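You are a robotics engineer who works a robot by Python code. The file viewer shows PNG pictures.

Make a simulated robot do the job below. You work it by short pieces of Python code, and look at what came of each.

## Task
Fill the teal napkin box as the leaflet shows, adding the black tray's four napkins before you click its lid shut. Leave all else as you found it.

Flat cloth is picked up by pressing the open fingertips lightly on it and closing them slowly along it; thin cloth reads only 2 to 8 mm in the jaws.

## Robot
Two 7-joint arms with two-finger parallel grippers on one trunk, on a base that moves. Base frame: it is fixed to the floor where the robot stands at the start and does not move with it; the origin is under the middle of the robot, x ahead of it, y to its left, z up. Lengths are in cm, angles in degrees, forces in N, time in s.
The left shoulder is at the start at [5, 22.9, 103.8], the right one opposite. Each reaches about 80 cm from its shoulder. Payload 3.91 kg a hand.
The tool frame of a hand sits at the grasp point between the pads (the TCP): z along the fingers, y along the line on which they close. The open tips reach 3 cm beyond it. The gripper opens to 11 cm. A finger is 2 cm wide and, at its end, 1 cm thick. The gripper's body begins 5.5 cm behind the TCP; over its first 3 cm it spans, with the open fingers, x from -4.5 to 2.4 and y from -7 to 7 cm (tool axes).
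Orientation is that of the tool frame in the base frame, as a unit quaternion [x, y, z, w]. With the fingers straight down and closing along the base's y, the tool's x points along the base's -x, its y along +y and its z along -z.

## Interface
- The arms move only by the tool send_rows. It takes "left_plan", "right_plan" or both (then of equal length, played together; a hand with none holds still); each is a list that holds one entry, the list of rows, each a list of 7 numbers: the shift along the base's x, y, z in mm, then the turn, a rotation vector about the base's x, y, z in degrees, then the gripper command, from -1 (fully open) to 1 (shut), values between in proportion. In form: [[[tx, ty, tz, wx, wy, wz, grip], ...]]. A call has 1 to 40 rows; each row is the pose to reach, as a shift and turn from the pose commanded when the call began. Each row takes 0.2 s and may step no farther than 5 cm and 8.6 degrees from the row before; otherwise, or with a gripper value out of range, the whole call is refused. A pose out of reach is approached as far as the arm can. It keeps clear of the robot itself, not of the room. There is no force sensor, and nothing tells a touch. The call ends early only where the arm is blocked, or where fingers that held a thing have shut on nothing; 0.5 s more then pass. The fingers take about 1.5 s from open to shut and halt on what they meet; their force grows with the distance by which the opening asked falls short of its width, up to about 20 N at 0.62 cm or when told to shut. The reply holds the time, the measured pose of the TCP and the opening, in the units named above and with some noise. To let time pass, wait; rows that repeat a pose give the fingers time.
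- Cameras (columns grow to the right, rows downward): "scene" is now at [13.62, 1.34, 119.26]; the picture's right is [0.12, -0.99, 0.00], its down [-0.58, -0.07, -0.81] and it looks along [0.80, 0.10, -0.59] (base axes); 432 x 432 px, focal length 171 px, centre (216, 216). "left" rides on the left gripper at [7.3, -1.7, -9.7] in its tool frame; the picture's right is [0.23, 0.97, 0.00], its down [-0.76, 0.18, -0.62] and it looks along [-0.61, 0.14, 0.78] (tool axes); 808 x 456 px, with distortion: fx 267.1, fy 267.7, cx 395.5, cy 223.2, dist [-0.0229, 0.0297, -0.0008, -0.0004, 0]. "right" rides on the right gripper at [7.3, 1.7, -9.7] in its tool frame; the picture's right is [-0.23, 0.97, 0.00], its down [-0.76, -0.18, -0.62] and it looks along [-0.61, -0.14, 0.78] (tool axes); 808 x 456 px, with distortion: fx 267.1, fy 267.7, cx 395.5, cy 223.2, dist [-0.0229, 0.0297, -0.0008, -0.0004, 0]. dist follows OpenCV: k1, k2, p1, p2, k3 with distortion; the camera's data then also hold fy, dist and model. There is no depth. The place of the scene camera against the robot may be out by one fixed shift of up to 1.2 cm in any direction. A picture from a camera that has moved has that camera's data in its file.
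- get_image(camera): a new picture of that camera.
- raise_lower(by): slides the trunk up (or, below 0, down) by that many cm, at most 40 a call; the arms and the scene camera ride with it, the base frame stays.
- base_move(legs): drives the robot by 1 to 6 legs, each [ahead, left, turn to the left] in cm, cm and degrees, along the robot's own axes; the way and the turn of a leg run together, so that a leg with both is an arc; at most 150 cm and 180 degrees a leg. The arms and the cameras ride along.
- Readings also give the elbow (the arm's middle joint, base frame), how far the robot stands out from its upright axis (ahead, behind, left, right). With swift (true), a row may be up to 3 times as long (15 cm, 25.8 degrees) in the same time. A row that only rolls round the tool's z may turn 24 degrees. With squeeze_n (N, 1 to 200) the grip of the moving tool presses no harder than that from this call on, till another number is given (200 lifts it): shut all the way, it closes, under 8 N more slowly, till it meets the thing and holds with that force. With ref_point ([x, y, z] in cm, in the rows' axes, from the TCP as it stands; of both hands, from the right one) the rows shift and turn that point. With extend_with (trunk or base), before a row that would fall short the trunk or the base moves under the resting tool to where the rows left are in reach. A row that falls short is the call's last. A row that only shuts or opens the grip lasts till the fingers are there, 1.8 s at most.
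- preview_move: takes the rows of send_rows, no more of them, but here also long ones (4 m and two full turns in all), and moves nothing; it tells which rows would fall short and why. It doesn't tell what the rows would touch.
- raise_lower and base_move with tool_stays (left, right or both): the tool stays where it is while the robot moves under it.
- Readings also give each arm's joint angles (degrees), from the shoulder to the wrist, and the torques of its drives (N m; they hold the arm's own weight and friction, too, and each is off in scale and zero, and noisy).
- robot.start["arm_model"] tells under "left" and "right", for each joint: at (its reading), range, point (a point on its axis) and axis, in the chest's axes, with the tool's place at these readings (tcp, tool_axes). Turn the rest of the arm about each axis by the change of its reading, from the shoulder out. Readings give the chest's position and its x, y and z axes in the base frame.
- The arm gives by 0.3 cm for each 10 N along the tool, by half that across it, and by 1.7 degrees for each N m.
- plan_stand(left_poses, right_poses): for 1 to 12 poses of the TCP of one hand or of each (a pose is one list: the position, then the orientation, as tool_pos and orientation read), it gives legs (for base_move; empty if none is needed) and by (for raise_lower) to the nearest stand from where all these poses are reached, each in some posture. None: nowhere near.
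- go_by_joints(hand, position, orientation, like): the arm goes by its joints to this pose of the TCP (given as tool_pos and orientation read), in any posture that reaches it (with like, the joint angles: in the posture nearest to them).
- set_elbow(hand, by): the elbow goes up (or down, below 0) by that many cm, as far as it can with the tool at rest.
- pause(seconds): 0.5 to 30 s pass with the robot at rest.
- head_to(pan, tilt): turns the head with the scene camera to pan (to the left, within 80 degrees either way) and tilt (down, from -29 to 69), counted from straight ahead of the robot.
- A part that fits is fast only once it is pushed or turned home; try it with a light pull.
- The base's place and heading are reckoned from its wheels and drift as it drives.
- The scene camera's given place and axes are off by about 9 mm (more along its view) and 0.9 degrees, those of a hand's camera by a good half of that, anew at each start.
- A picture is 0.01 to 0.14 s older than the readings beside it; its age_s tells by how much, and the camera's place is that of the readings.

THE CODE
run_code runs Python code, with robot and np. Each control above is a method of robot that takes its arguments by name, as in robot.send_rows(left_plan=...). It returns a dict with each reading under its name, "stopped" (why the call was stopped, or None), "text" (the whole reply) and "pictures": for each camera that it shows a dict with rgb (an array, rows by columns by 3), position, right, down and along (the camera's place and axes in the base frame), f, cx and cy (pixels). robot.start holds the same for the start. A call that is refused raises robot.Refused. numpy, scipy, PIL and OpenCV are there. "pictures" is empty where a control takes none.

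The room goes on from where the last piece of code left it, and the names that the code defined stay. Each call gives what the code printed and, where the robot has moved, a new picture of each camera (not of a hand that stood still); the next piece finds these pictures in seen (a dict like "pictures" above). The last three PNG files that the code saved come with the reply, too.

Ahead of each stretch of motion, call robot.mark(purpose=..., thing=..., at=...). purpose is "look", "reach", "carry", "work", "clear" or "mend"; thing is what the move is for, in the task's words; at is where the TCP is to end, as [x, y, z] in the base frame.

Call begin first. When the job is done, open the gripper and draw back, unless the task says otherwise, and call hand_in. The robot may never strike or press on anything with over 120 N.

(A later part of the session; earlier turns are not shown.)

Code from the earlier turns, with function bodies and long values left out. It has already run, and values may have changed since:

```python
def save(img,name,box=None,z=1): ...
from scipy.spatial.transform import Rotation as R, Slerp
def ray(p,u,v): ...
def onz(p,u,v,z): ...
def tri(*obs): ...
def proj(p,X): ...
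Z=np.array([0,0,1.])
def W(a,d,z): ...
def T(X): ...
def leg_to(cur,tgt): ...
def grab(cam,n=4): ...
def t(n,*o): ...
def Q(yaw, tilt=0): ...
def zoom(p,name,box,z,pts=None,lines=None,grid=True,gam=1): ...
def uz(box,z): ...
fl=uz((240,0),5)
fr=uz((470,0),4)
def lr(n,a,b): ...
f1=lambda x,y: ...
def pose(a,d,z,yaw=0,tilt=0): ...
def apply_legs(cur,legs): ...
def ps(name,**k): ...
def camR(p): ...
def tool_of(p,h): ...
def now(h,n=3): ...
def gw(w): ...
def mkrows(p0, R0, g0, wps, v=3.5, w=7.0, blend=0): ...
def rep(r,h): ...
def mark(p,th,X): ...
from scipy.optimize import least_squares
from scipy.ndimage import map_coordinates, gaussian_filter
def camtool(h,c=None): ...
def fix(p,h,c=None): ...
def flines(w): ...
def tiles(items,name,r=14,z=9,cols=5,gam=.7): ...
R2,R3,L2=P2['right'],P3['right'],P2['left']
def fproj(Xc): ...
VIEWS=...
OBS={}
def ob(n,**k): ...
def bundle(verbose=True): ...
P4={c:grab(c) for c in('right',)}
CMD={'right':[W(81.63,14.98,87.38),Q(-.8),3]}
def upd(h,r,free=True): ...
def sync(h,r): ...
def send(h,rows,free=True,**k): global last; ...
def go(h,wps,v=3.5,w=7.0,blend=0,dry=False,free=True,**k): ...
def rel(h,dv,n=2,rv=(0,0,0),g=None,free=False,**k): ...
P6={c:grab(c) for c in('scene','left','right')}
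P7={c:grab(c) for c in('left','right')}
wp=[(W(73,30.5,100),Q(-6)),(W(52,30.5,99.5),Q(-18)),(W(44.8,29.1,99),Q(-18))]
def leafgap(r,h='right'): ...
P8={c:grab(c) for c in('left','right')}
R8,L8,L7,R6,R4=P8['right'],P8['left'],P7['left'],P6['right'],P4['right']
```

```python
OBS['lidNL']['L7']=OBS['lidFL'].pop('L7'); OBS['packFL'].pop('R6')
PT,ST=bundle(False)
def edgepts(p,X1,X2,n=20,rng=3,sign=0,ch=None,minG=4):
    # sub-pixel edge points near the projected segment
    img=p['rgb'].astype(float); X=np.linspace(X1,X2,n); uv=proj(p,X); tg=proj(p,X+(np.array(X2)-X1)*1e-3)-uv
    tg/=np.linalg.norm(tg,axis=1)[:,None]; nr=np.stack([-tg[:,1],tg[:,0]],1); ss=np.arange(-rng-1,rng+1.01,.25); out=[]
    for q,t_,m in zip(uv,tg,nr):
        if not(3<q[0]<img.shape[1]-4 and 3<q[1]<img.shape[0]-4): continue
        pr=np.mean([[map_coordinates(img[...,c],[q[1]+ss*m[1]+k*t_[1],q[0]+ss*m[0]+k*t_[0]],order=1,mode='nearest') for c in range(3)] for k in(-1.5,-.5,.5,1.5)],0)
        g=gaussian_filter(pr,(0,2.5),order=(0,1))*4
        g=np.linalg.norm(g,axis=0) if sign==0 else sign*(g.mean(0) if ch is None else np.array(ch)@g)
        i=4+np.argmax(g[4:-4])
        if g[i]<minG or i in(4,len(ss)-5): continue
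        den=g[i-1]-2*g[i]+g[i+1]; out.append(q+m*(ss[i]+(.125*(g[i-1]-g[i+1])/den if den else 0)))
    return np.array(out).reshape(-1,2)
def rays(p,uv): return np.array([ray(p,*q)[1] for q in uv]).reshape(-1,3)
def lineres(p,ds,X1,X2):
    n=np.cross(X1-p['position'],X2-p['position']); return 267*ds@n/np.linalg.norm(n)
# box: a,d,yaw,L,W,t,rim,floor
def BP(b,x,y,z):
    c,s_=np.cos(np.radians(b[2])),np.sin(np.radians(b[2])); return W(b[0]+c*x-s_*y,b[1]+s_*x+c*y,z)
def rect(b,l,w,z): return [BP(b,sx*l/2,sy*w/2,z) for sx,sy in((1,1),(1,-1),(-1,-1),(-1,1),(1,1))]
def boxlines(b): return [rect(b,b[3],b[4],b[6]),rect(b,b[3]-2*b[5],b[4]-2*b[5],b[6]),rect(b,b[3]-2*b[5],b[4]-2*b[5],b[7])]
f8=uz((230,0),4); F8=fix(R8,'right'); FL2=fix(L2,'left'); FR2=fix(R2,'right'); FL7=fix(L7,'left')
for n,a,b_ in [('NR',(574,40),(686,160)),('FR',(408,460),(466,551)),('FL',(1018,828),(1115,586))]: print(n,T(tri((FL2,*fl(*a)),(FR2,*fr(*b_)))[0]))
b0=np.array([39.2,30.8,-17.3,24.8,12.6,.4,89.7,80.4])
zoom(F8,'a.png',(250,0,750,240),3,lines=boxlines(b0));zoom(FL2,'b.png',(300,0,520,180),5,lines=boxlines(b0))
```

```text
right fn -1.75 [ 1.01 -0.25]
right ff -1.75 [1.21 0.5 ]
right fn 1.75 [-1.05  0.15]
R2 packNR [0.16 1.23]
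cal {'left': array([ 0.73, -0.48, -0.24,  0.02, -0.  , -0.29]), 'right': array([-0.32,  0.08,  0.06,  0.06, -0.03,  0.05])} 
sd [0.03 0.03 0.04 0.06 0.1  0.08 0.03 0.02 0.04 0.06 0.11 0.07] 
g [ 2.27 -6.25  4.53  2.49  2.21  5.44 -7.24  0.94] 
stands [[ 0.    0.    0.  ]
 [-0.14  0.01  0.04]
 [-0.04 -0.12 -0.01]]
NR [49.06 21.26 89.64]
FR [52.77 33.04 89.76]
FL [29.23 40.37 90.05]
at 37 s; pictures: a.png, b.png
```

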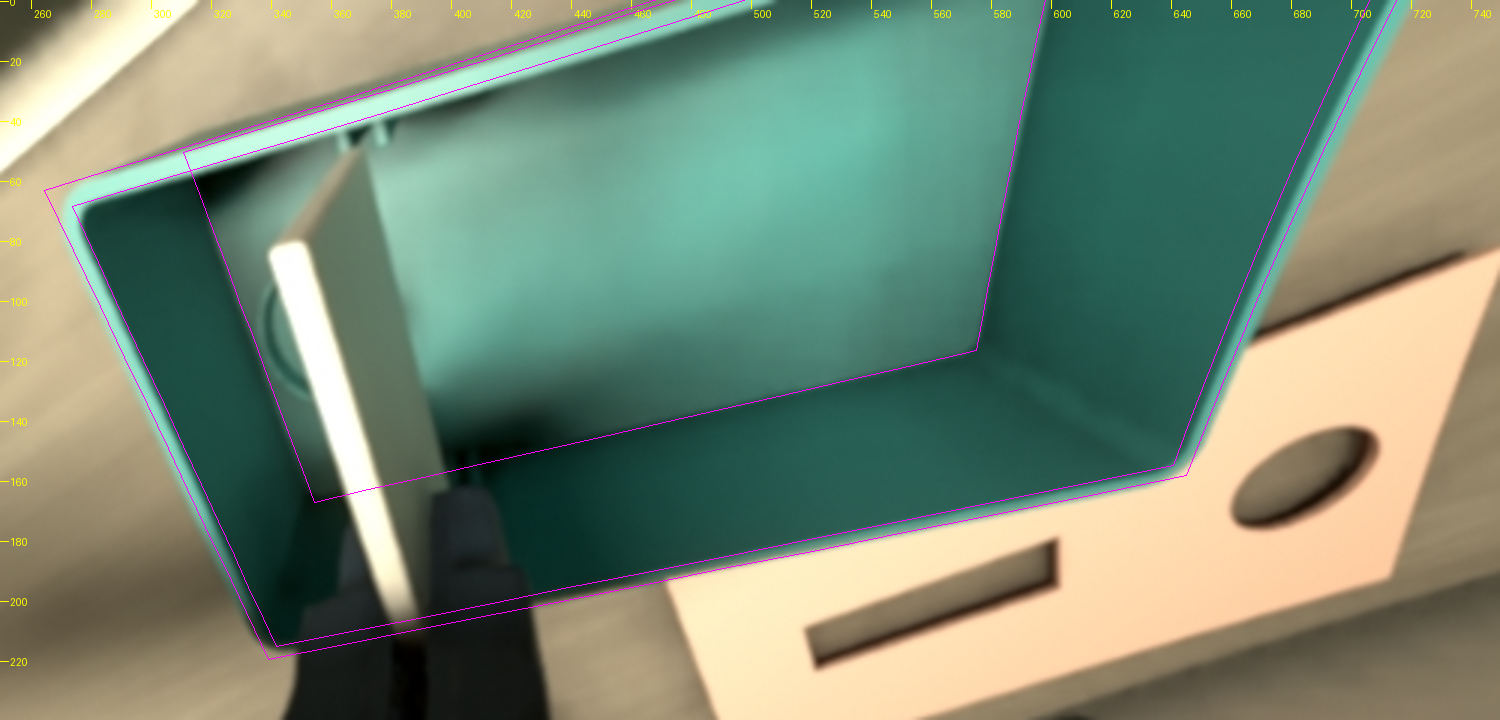

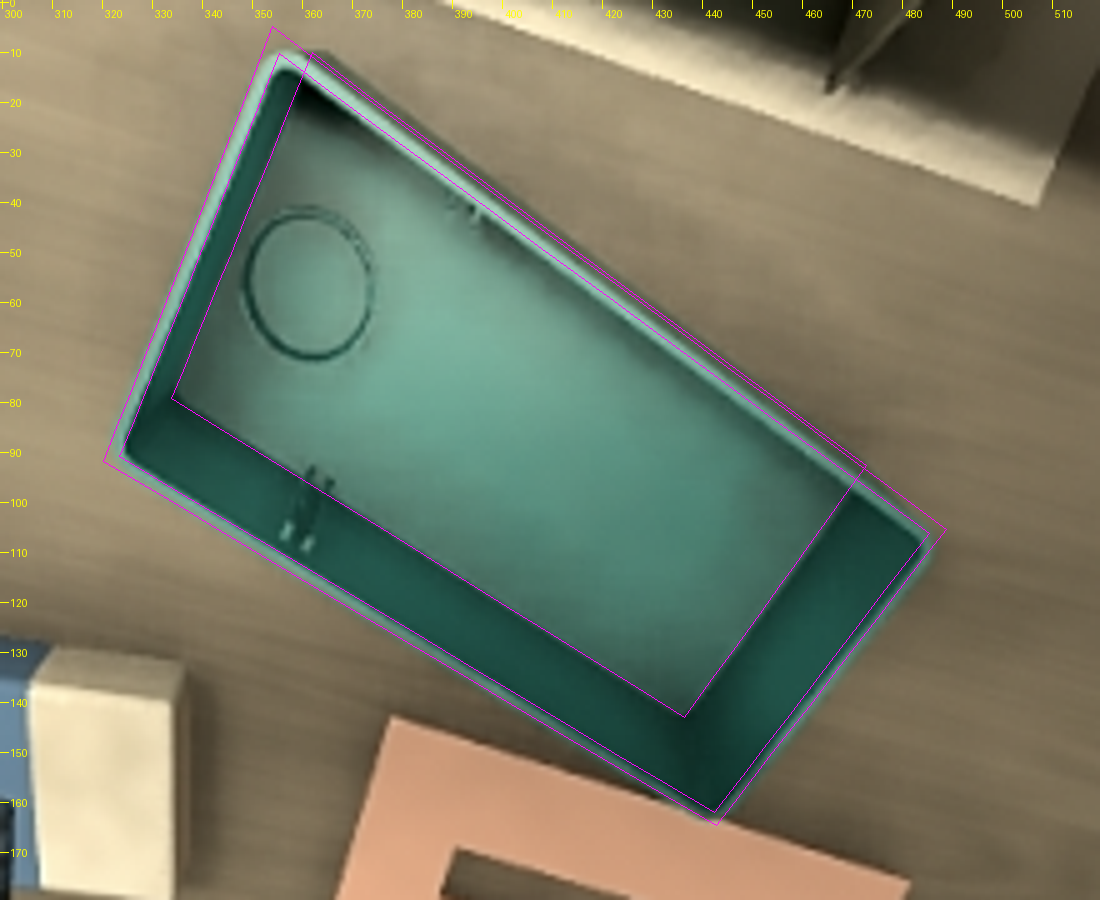

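```python
def lin(p): return dict(p,rgb=255*(p['rgb']/255.)**2.2)
def side(b,sd,kind,s0,s1):
    l,w=(b[3],b[4]) if kind=='o' else (b[3]-2*b[5],b[4]-2*b[5]); z=b[7] if kind=='f' else b[6]
    f={'N':lambda s:(s,-w/2),'F':lambda s:(s,w/2),'R':lambda s:(l/2,s),'L':lambda s:(-l/2,s)}[sd]
    return BP(b,*f(s0),z),BP(b,*f(s1),z)
def outsign(p,b,sd,X1,X2):
    o={'N':(0,-1),'F':(0,1),'R':(1,0),'L':(-1,0)}[sd]; ov=BP(b,*o,0)-BP(b,0,0,0); M=(X1+X2)/2
    a,c,e=proj(p,[M,M+(X2-X1)*.01,M+.1*ov]); tg=c-a
    return np.sign(np.array([-tg[1],tg[0]])@(e-a))
def boxdata(p,b,segs,rng=3):
    out=[]; pl=lin(p)
    for sd,kinds,s0,s1 in segs:
        for k in kinds:
            X1,X2=side(b,sd,k,s0,s1); sg=outsign(p,b,sd,X1,X2)
            uv=edgepts(pl,X1,X2,n=max(4,int(abs(s1-s0)*1.5)),rng=rng,sign=sg*(1 if k=='i' else -1),ch=(-1,1,0) if k=='o' else (.4,.6,0),minG=1.5)
            out.append((p,sd,k,s0,s1,rays(p,uv)))
    return out
segs8=[('N','io',0,11),('R','io',-5,5),('F','io',-10,3.5),('L','io',-2,5),('F','f',-10,2),('L','f',-3,5),('R','f',-3,3)]
segsL=[('N','io',-11,11),('R','io',-5,5),('F','io',-11,11),('L','io',-5,5),('F','f',-10,4),('L','f',-4,5),('R','f',-3,4)]
segsR=[('N','io',-8,11),('R','i',-5,5),('F','io',-11,11),('L','io',1,5),('L','f',-3,5)]
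segs7=[('F','io',-2,11),('F','f',-8,4),('R','io',-1,5)]
b=b0.copy()
def shifted(p,dx): return dict(p,position=p['position']+dx)
for it in range(3):
    dat=[boxdata(F8,b,segs8),boxdata(FL2,b,segsL,2),boxdata(FR2,b,segsR,2.5),boxdata(FL7,b,segs7,2)]
    def res(x,show=False):
        out=[x[8:]/.1*.4]
        for j,dd in enumerate(dat):
            for p,sd,k,s0,s1,ds in dd:
                e=lineres(shifted(p,0 if j==0 else x[5+3*j:8+3*j]),ds,*side(x,sd,k,s0,s1)); out.append(e*.5)
                if show and len(e): print(j,sd,k,len(e),e.mean().round(2),e.std().round(2),end=' | ')
        return np.concatenate(out)
    sol=least_squares(res,np.r_[b,np.zeros(9)],loss='soft_l1',f_scale=.4); b=sol.x[:8]; print(sol.x)
res(sol.x,True); print()
BOX=b.copy()
def toB(b,X):
    q=T(X); c,s_=np.cos(np.radians(b[2])),np.sin(np.radians(b[2])); x,y=q[0]-b[0],q[1]-b[1]; return np.array([c*x+s_*y,-s_*x+c*y,q[2]])
for n in('ribF1','ribF2','ribN1','ribN2'): print(n,toB(b,PT[n]))
print('ribs in R8',toB(b,onz(F8,364.2,46.6,88.35)),toB(b,onz(F8,376.3,44,88.35)))
tp,tr=tool_of(R8,'right'); print('tcp',toB(b,tp),(tr*Q(b[2]).inv()).as_rotvec(degrees=True))
ct=camtool('right')
def ony(u,v,y):
    o,d=ray(ct,u,v); return o+d*(y-o[1])/d[1]
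print('top near corner',onz(ct,*f8(462,323),-.85),'bottom',onz(ct,*f8(565,197),7.1),onz(ct,370.5,48.3,7.1),'bottom edge',onz(ct,*f8(672,620),7.1),'top edge',onz(ct,*f8(610,815),-.85))
zoom(F8,'a.png',(340,20,440,70),12,gam=.8);zoom(F8,'b.png',(370,130,440,175),16,gam=.45,lines=[[BP(b,x,5.6,80.4),BP(b,x,5.6,88.3)] for x in(5.9,)])
```

```text
[ 39.19  30.83 -17.84  24.9   12.35   0.36  89.87  80.25  -0.03  -0.09
  -0.01   0.03  -0.04  -0.09  -0.01   0.02  -0.  ]
[ 39.19  30.84 -17.85  24.91  12.35   0.36  89.87  80.23  -0.03  -0.09
  -0.01   0.04  -0.03  -0.11  -0.01   0.02  -0.  ]
[ 39.19  30.84 -17.85  24.91  12.35   0.36  89.87  80.23  -0.03  -0.09
  -0.01   0.04  -0.03  -0.11  -0.01   0.02  -0.  ]
0 N i 16 -0.02 0.04 | 0 N o 15 -0.09 0.05 | 0 R i 13 0.03 0.04 | 0 R o 15 0.02 0.16 | 0 F o 20 0.1 0.19 | 0 L i 10 0.02 0.05 | 0 L o 10 0.04 0.07 | 0 F f 17 0.08 0.06 | 0 L f 12 -0.17 0.06 | 0 R f 9 0.1 0.25 | 1 N i 33 0.07 0.02 | 1 N o 33 -0.01 0.05 | 1 R i 15 -0.01 0.04 | 1 R o 15 -0.08 0.08 | 1 F i 31 0.02 0.05 | 1 F o 31 -0.15 0.25 | 1 L i 15 0.12 0.04 | 1 L o 15 -0.08 0.07 | 1 F f 21 0.02 0.03 | 1 L f 13 0.08 0.05 | 1 R f 10 -0.04 0.07 | 2 N i 25 0.05 0.08 | 2 N o 24 0.07 0.05 | 2 R i 15 -0.1 0.12 | 2 F i 31 -0.19 0.62 | 2 F o 32 -0.09 0.32 | 2 L i 6 -0.12 0.24 | 2 L o 6 0.08 0.07 | 2 L f 12 0.11 0.01 | 3 F i 19 0.04 0.36 | 3 F o 19 -0.08 0.11 | 3 F f 18 0.0 0.02 | 3 R i 9 -0.01 0.02 | 3 R o 9 0.04 0.04 | 
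ribF1 [ 6.34  5.51 88.45]
ribF2 [ 5.55  5.53 88.41]
ribN1 [ 6.25 -5.42 88.32]
ribN2 [ 5.48 -5.39 88.38]
ribs in R8 [ 6.37 -5.52 88.35] [ 5.57 -5.48 88.35]
tcp [ 5.75  0.11 99.11] [-0.07 -0.11 -0.12]
top near corner [ 5.74 -0.05 -0.85] bottom [5.72 0.13 7.1 ] [5.74 0.12 7.1 ] bottom edge [-0.39  0.18  7.1 ] top edge [ 1.25 -0.12 -0.85]
at 37 s; pictures: a.png, b.png
```

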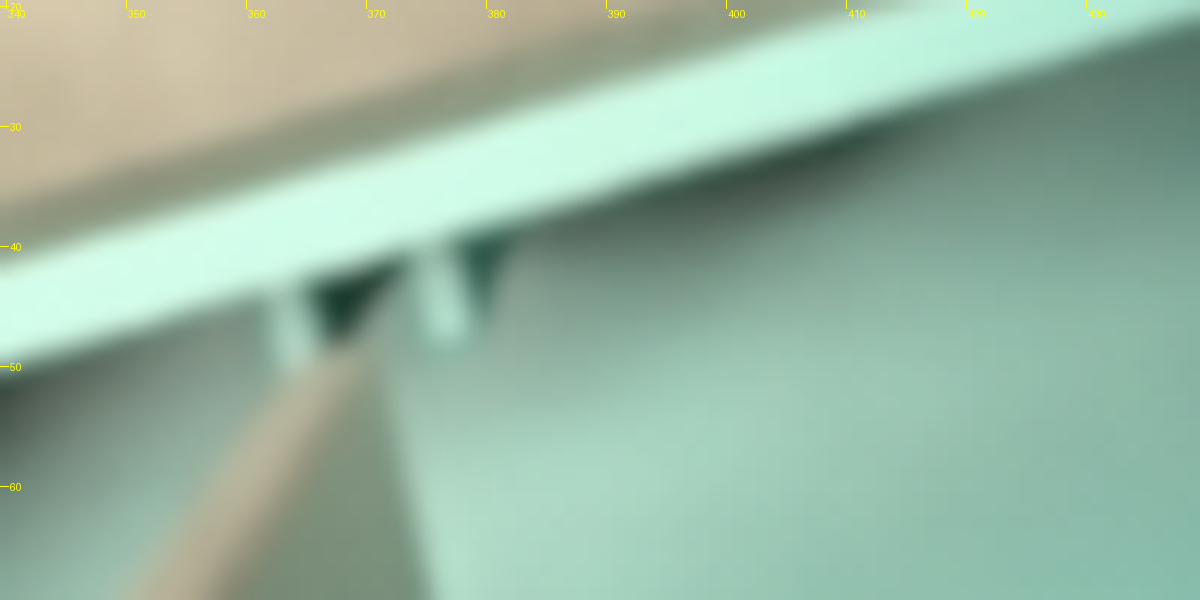

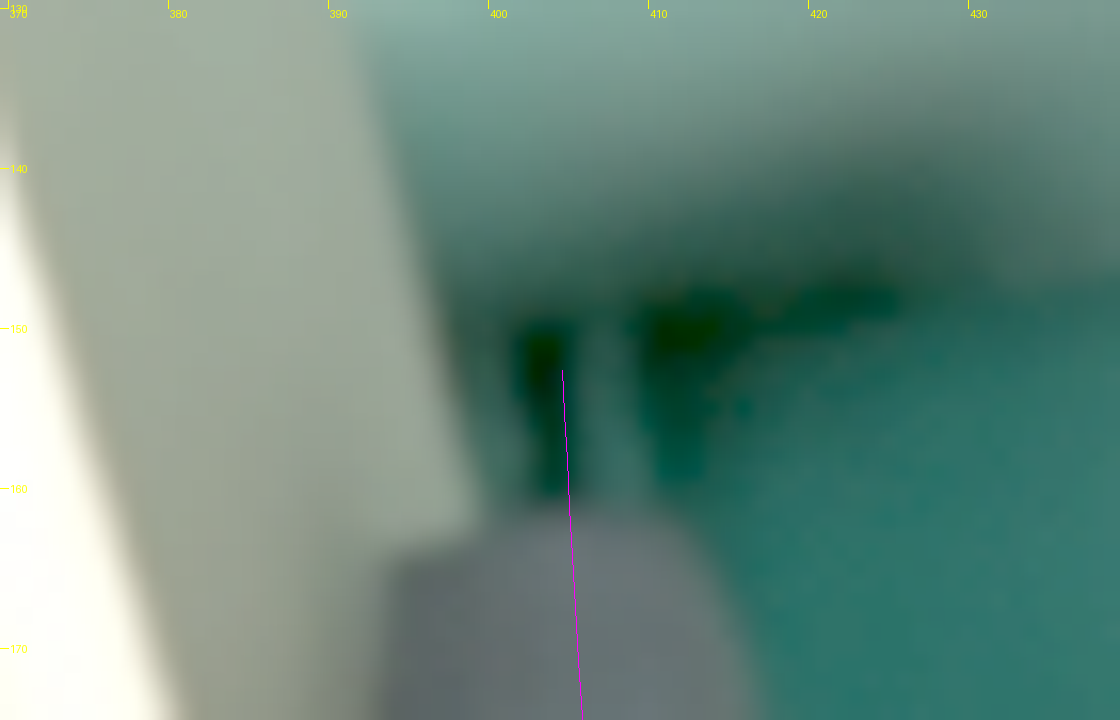

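```python
BX=BP(BOX,1,0,0)-BP(BOX,0,0,0);BY=BP(BOX,0,1,0)-BP(BOX,0,0,0)
rel('right',.2*BX-.08*BY-1.85*Z,n=2,rv=(0,0,.1),free=True)
R9=grab('right');F9=fix(R9,'right')
def fitbox(p,b,segs,free=(0,1,2),zs=True,rng=3):
    b=b.copy(); dz=0
    for it in range(3):
        dd=boxdata(shifted(p,dz*Z),b,segs,rng)
        def res(x):
            q=b.copy(); q[list(free)]=x[:-1]
            return np.concatenate([lineres(shifted(p,x[-1]*Z),ds,*side(q,sd,k,s0,s1)) for _,sd,k,s0,s1,ds in dd]+[[x[-1]*3]])
        sol=least_squares(res,np.r_[b[list(free)],dz],loss='soft_l1',f_scale=.4); b[list(free)]=sol.x[:-1]; dz=sol.x[-1]
    print('box',b[:3],'cam dz',round(dz,2),'rms',np.sqrt(np.mean(sol.fun**2)).round(2),len(sol.fun)); return b,dz
b9,dz=fitbox(F9,BOX,[('N','io',2,11),('R','io',-5,5),('F','o',-10,3.5),('L','io',0,5),('F','f',-10,2),('L','f',-3,5)])
tp,tr=tool_of(R9,'right'); print('tcp',toB(b9,tp+dz*Z),(tr*Q(b9[2]).inv()).as_rotvec(degrees=True))
zoom(F9,'a.png',(330,20,430,80),12,gam=.8)
```

```text
right at [45.07 29.09 97.2 ] rot(a,d,z) [  0.11  -0.04 -17.93] grip 0.35 elbow [ 73.11  18.65 119.27] 
  q [73.3, 17.2, -81.1, 58.9, -105.8, 85.0, -88.2] tq [22.34, 0.26, 4.54, 2.22, -0.03, -0.11, 0.0] chest z 127.81 stopped: None
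  meas-cmd [ 0.13  0.1  -0.03] [ 0.05 -0.03 -0.07]
box [ 39.31  30.88 -17.95] cam dz -0.05 rms 0.12 118
tcp [ 6.1   0.02 97.24] [ 0.05 -0.13 -0.12]
at 38 s; pictures: scene, right, a.png
```

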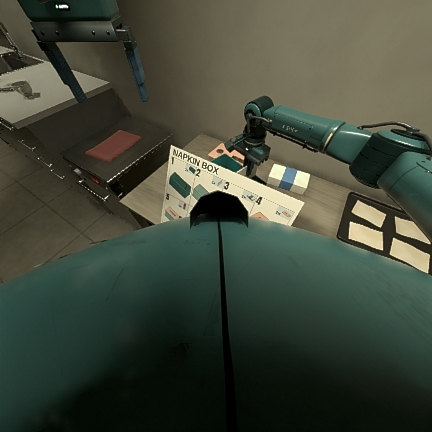

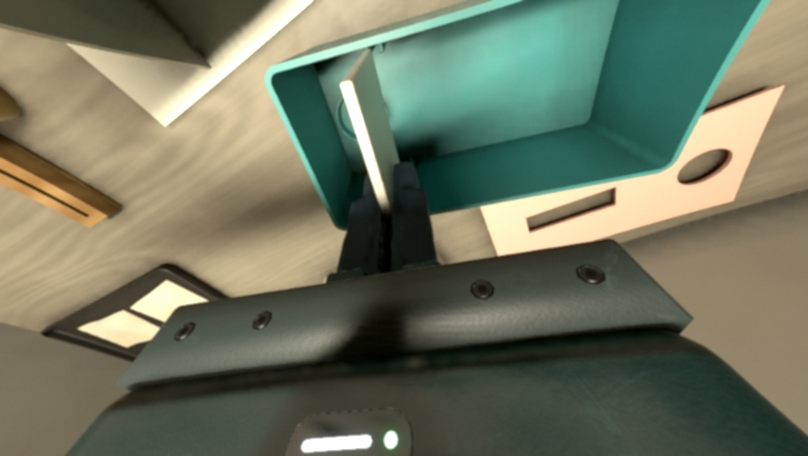

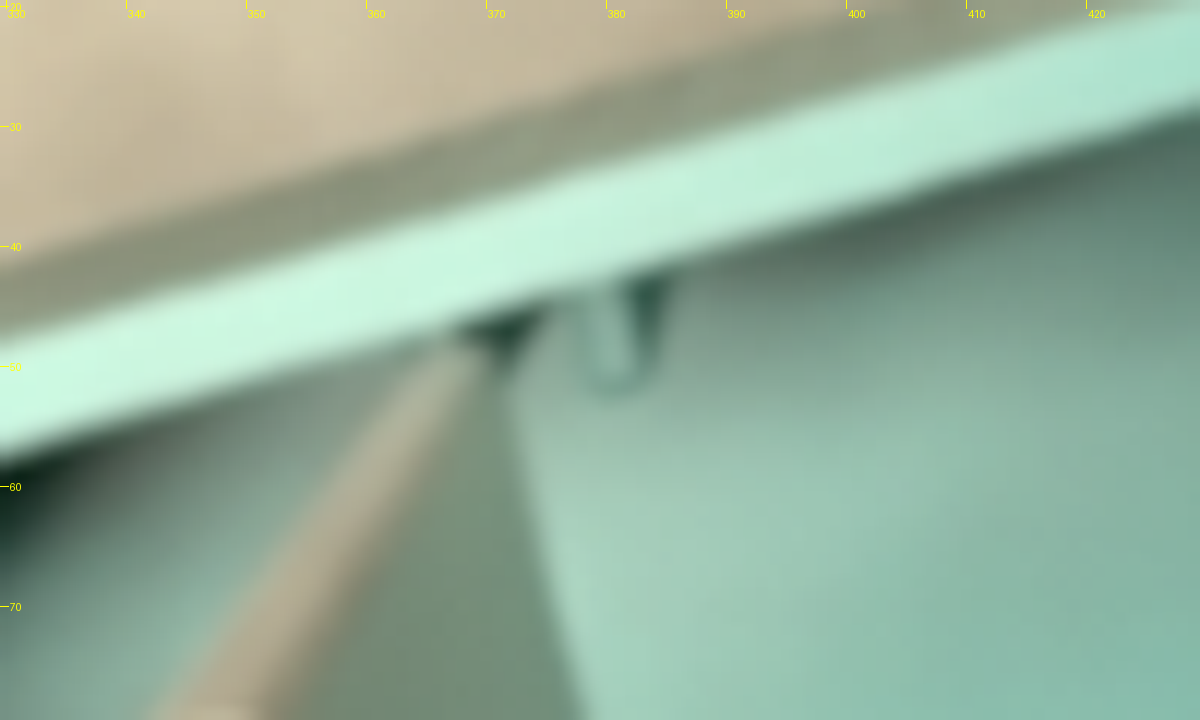

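```python
rel('right',-.13*BX-1.5*Z,n=2,free=True)
def chk(segs=[('N','io',2,11),('R','io',-5,5),('F','o',-10,3.5),('L','io',2,5),('F','f',-10,2),('L','f',-3,5)]):
    global R9,F9,b9
    R9=grab('right');F9=fix(R9,'right')
    b9,dz=fitbox(F9,b9,segs,rng=4)
    tp,tr=tool_of(R9,'right'); print('tcp',toB(b9,tp+dz*Z),(tr*Q(b9[2]).inv()).as_rotvec(degrees=True))
chk()
zoom(F9,'a.png',(330,20,430,80),12,gam=.8)
```

```text
right at [44.88 29.05 95.61] rot(a,d,z) [  0.11  -0.04 -17.93] grip 0.35 elbow [ 72.72  18.96 118.69] 
  q [72.1, 16.3, -81.7, 56.9, -106.2, 83.3, -89.1] tq [22.6, -0.16, 4.13, 2.25, -0.07, -0.13, 0.01] chest z 127.81 stopped: None
  meas-cmd [ 0.03 -0.02 -0.11] [ 0.03 -0.02 -0.04]
box [ 39.13  30.96 -17.89] cam dz 0.08 rms 0.14 110
tcp [ 6.    0.09 95.74] [ 0.04 -0.03 -0.18]
at 39 s; pictures: scene, right, a.png
```

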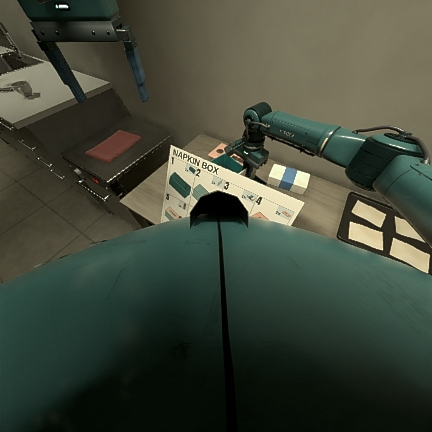

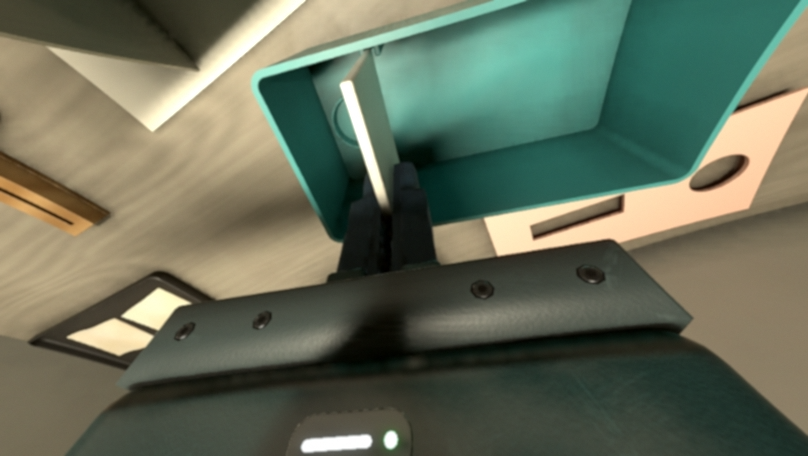

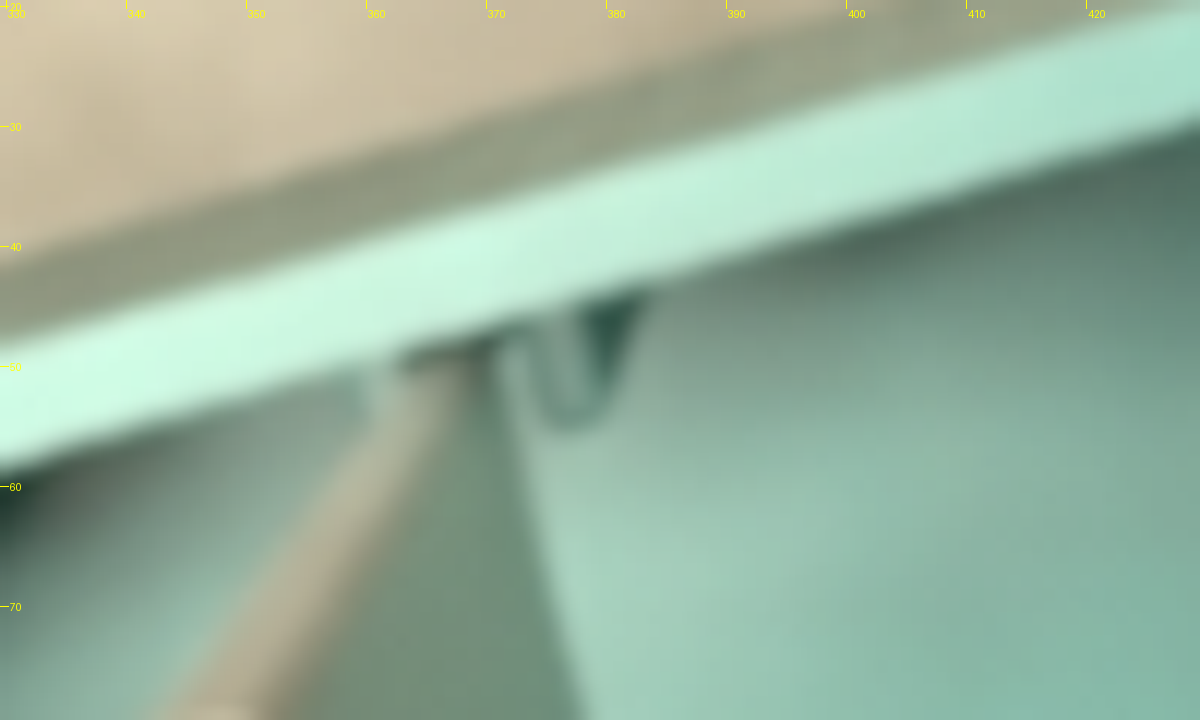

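```python
rel('right',-.03*BX-.03*BY-1.5*Z,n=3)
chk()
zoom(F9,'a.png',(300,20,460,130),8,gam=.8)
```

```text
right at [44.94 29.06 94.18] rot(a,d,z) [  0.11  -0.04 -17.93] grip 0.35 elbow [ 72.7   18.3  117.95] 
  q [71.0, 15.7, -82.1, 55.6, -106.7, 81.8, -89.6] tq [22.96, 0.03, 4.14, 2.18, -0.05, -0.04, -0.05] chest z 127.81 stopped: None
  meas-cmd [ 0.11  0.02 -0.01] [ 0.02 -0.01 -0.03]
box [ 39.22  30.85 -17.84] cam dz 0.02 rms 0.14 110
tcp [ 6.02  0.02 94.34] [ 0.04 -0.05 -0.13]
at 40 s; pictures: scene, right, a.png
```

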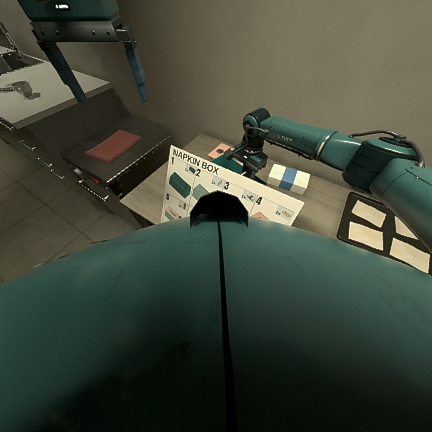

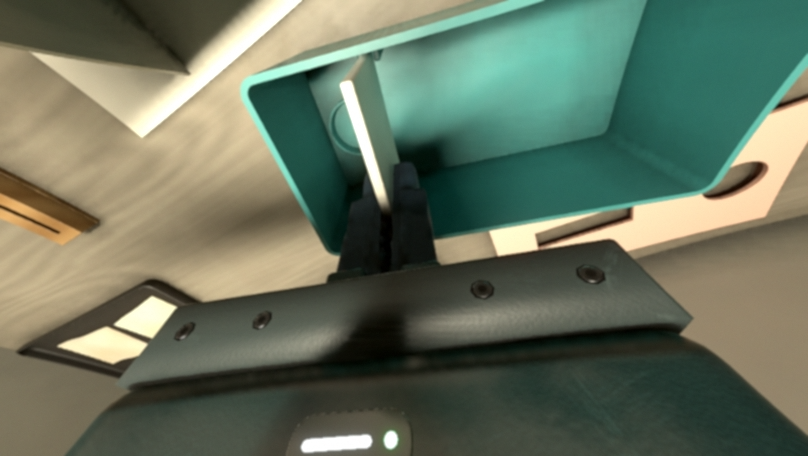

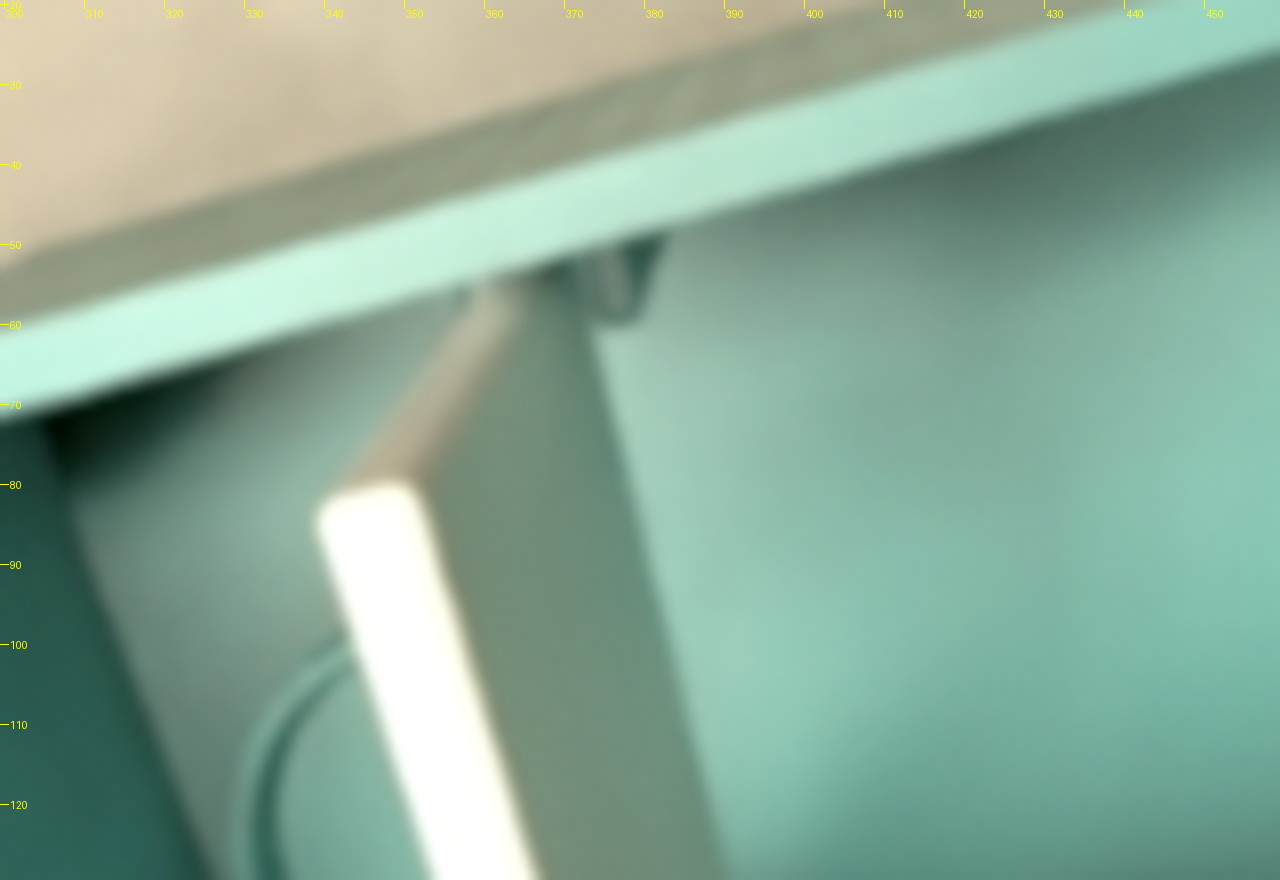

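```python
rel('right',-.03*BX-7.0*Z,n=8); leafgap(last)
R10=grab('right');L10=grab('left')
zoom(R10,'a.png',(260,60,480,230),6,gam=.8)
```

```text
right at [44.78 28.9  87.16] rot(a,d,z) [  0.11  -0.04 -17.93] grip 0.35 elbow [ 70.28  16.21 115.16] 
  q [65.5, 10.1, -84.0, 43.3, -108.2, 73.7, -94.8] tq [22.23, -1.14, 3.63, 1.79, 0.07, -0.11, -0.11] chest z 127.81 stopped: None
  meas-cmd [-0.02 -0.15 -0.03] [ 0.02 -0.01 -0.03]
shoulder [ 82.58  -9.5  127.81] reach 58.1 axis gaps upper/fore 10.4 7.9
at 42 s; pictures: scene, right, a.png
```

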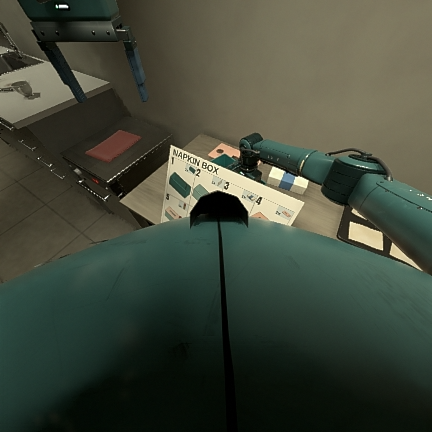

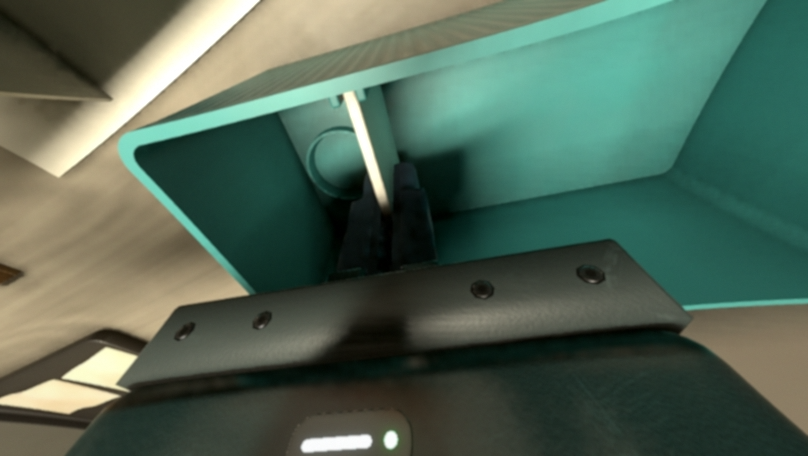

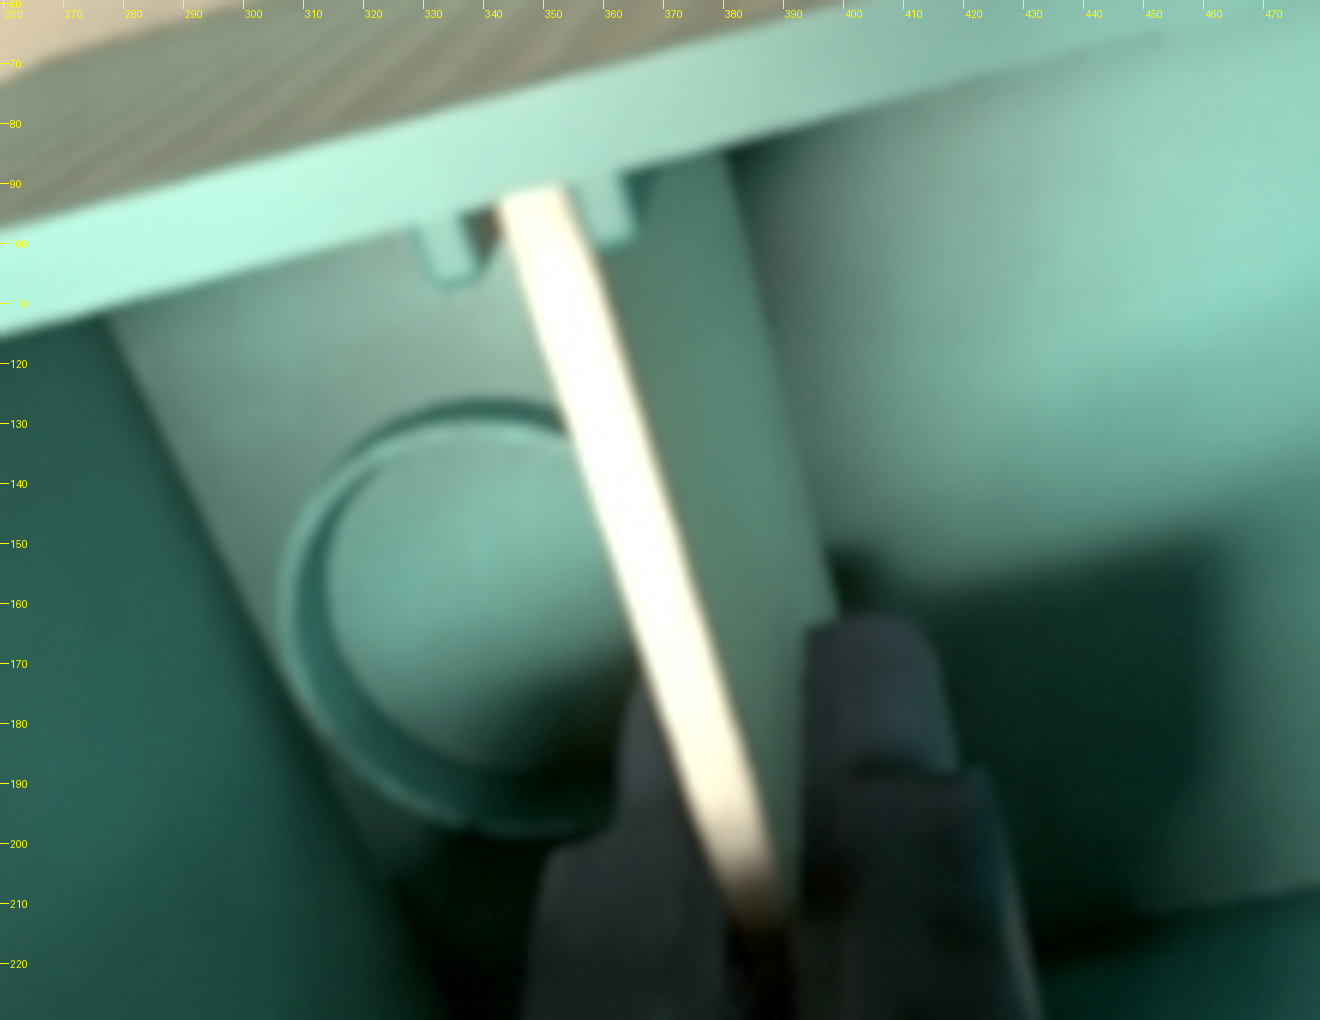

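```python
mark('work','divider',CMD['right'][0]-.35*Z)
rel('right',-.35*Z,n=2)
R11=grab('right')
zoom(R11,'a.png',(260,60,480,230),5,gam=.8)
```

```text
right at [44.77 28.9  87.12] rot(a,d,z) [  0.11  -0.04 -17.93] grip 0.35 elbow [ 70.25  16.11 115.16] 
  q [65.5, 9.9, -83.9, 42.9, -108.1, 73.6, -95.0] tq [19.09, -1.53, 3.08, 1.53, 0.04, -0.54, -0.15] chest z 127.82 stopped: None
  meas-cmd [-0.02 -0.15  0.28] [ 0.02 -0.01 -0.03]
at 42 s; pictures: scene, a.png
```

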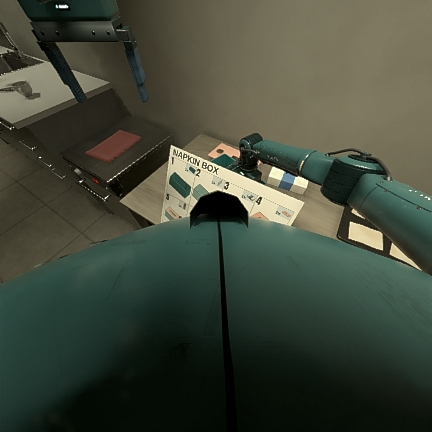

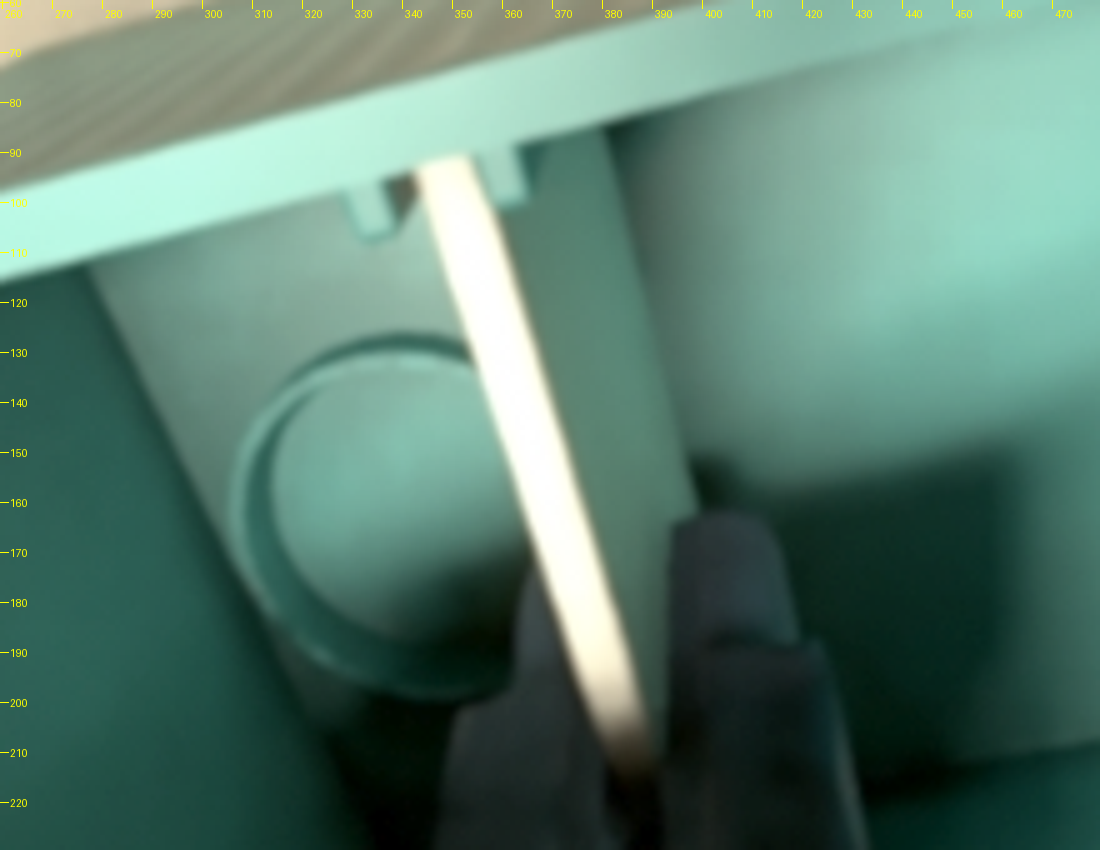

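```python
mark('clear','divider',W(44.8,29,96))
rel('right',.25*Z,n=2,g=gw(2.6))
mark('reach','banded napkin pack',W(58.45,48.35,86.7))
p=CMD['right'][0]
go('right',[(p+8*Z,None,gw(3)),(W(48,33,101),Q(-40),gw(6)),(W(55,38,104),Q(-84.4),-1)],blend=1)
leafgap(last)
R12=grab('right')
base=last['robot x, y, heading']
g1=W(68,-30,0);g2=W(76,-30,0);g3=W(80.5,-25,0)
t1=[g1[0],g1[1],43.7+36];t2=[g2[0],g2[1],43.7+72];t3=[g3[0],g3[1],43.7+84]
r=robot.base_move(legs=[leg_to(base,t1),leg_to(t1,t2),leg_to(t2,t3)],tool_stays='right'); print(r['text']); rep(r,'right'); sync('right',r)
base=r['robot x, y, heading']; print(T([base[0],base[1],0]),base[2]-43.7); leafgap(r)
```

```text
right at [44.91 29.03 87.21] rot(a,d,z) [  0.11  -0.04 -18.05] grip 2.66 elbow [ 70.71  16.07 115.2 ] 
  q [65.5, 10.2, -84.0, 43.3, -108.1, 73.6, -94.9] tq [23.14, 0.0, 3.58, 2.27, 0.02, -0.03, -0.03] chest z 127.81 stopped: None
  meas-cmd [ 0.12 -0.02  0.12] [ 0.02 -0.01 -0.15]
right at [ 55.12  37.85 104.07] rot(a,d,z) [ -0.02   0.28 -84.41] grip 10.97 elbow [ 79.92  21.02 122.54] 
  q [78.0, 30.7, -75.4, 59.3, -103.2, 91.6, -36.0] tq [23.09, 1.43, 4.51, 1.86, -0.08, -0.1, -0.1] chest z 127.81 stopped: None
  meas-cmd [ 0.12 -0.15  0.07] [ 0.16  0.2  -0.01]
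shoulder [ 82.57  -9.51 127.81] reach 54.9 axis gaps upper/fore 22.7 21.1
time: 55.1
left_tool_pos: [38.48, -44.47, 126.65]
left_orientation: [0.901, -0.433, -0.001, 0.0]
left_grip_width: 11.01
left_joint angles: [99.4, 37.8, -70.3, 90.0, 98.2, -115.3, 55.3]
left_joint torques: [12.77, -1.64, 4.88, -0.58, -0.03, -0.09, -0.12]
left_elbow: [32.59, -70.94, 132.49]
right_tool_pos: [110.3, -6.75, 104.03]
right_orientation: [0.343, 0.939, 0.002, 0.0]
right_grip_width: 10.97
right_joint angles: [60.0, 98.0, -73.2, 89.2, -85.8, 77.1, -20.0]
right_joint torques: [6.13, 9.17, 5.58, -0.1, -0.02, -0.05, -0.04]
right_elbow: [123.28, -33.12, 129.48]
trunk travel left (down, up): [-49.8, 0.5]
robot x, y, heading: [82.73, -69.48, 128.6]
stands out: [51.9, 29.5, 47.5, 67.4]
chest position: [83.0, -69.38, 127.72]
chest axes: [[-0.6237, 0.7817, 0.0001], [-0.7817, -0.6237, 0.0002], [0.0002, 0.0, 1.0]]
head pan, tilt: [0.0, 57.9]
right at [ 54.35  37.69 104.03] rot(a,d,z) [  0.09   0.23 -83.83] grip 10.97 elbow [ 82.38  28.86 129.48] 
  q [60.0, 98.0, -73.2, 89.2, -85.8, 77.1, -20.0] tq [6.13, 9.17, 5.58, -0.1, -0.02, -0.05, -0.04] chest z 127.72 stopped: None
[ 80.65 -25.58   0.  ] 84.89999999999999
shoulder [ 77.83  -2.06 127.72] reach 46.3 axis gaps upper/fore 26.9 27.1
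at 55 s; pictures: scene, right, left
```

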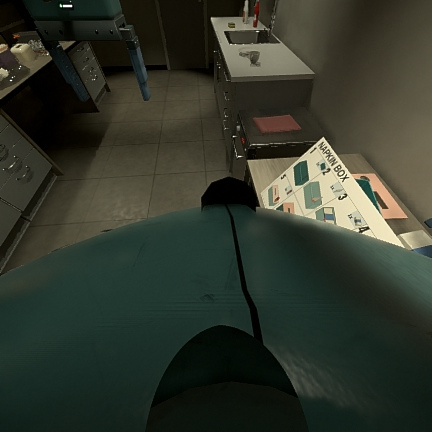

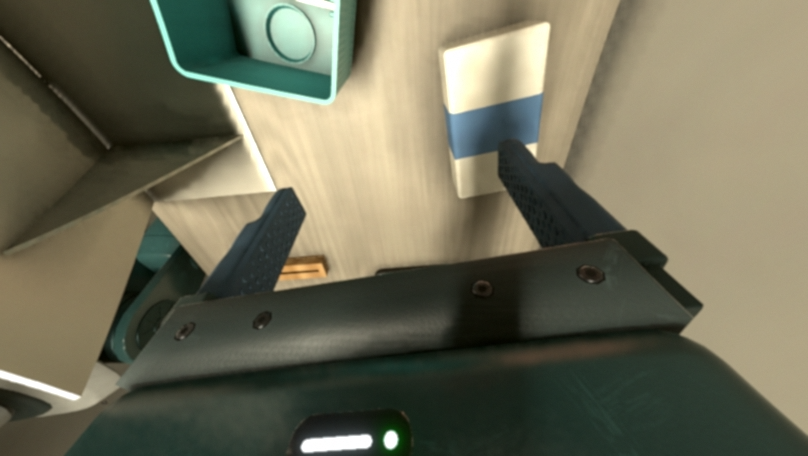

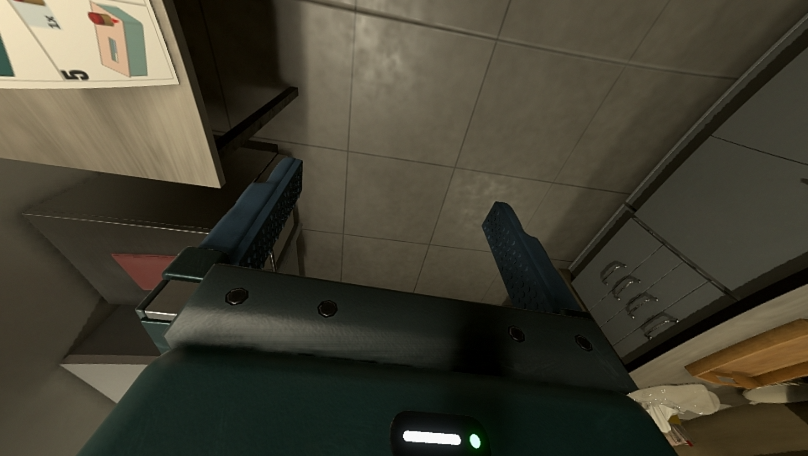

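```python
robot.head_to(pan=-78,tilt=38)
P13={c:grab(c) for c in('scene','right')}; R13=P13['right'];F13=fix(R13,'right');F12=fix(R12,'right')
TP={n:T(X) for n,X in PT.items()}
zoom(F13,'a.png',(130,0,600,290),3,pts=[PT[n] for n in('packNR','packFR','packNL','packFL','lbase','strut','hold','hold2')],lines=boxlines(BOX)[:2])
zoom(F12,'b.png',(130,0,600,290),3,pts=[PT[n] for n in('packNR','packFR','packNL','packFL','lbase','strut','hold','hold2')],lines=boxlines(BOX)[:2])
```

```text
at 57 s; pictures: scene, a.png, b.png
```

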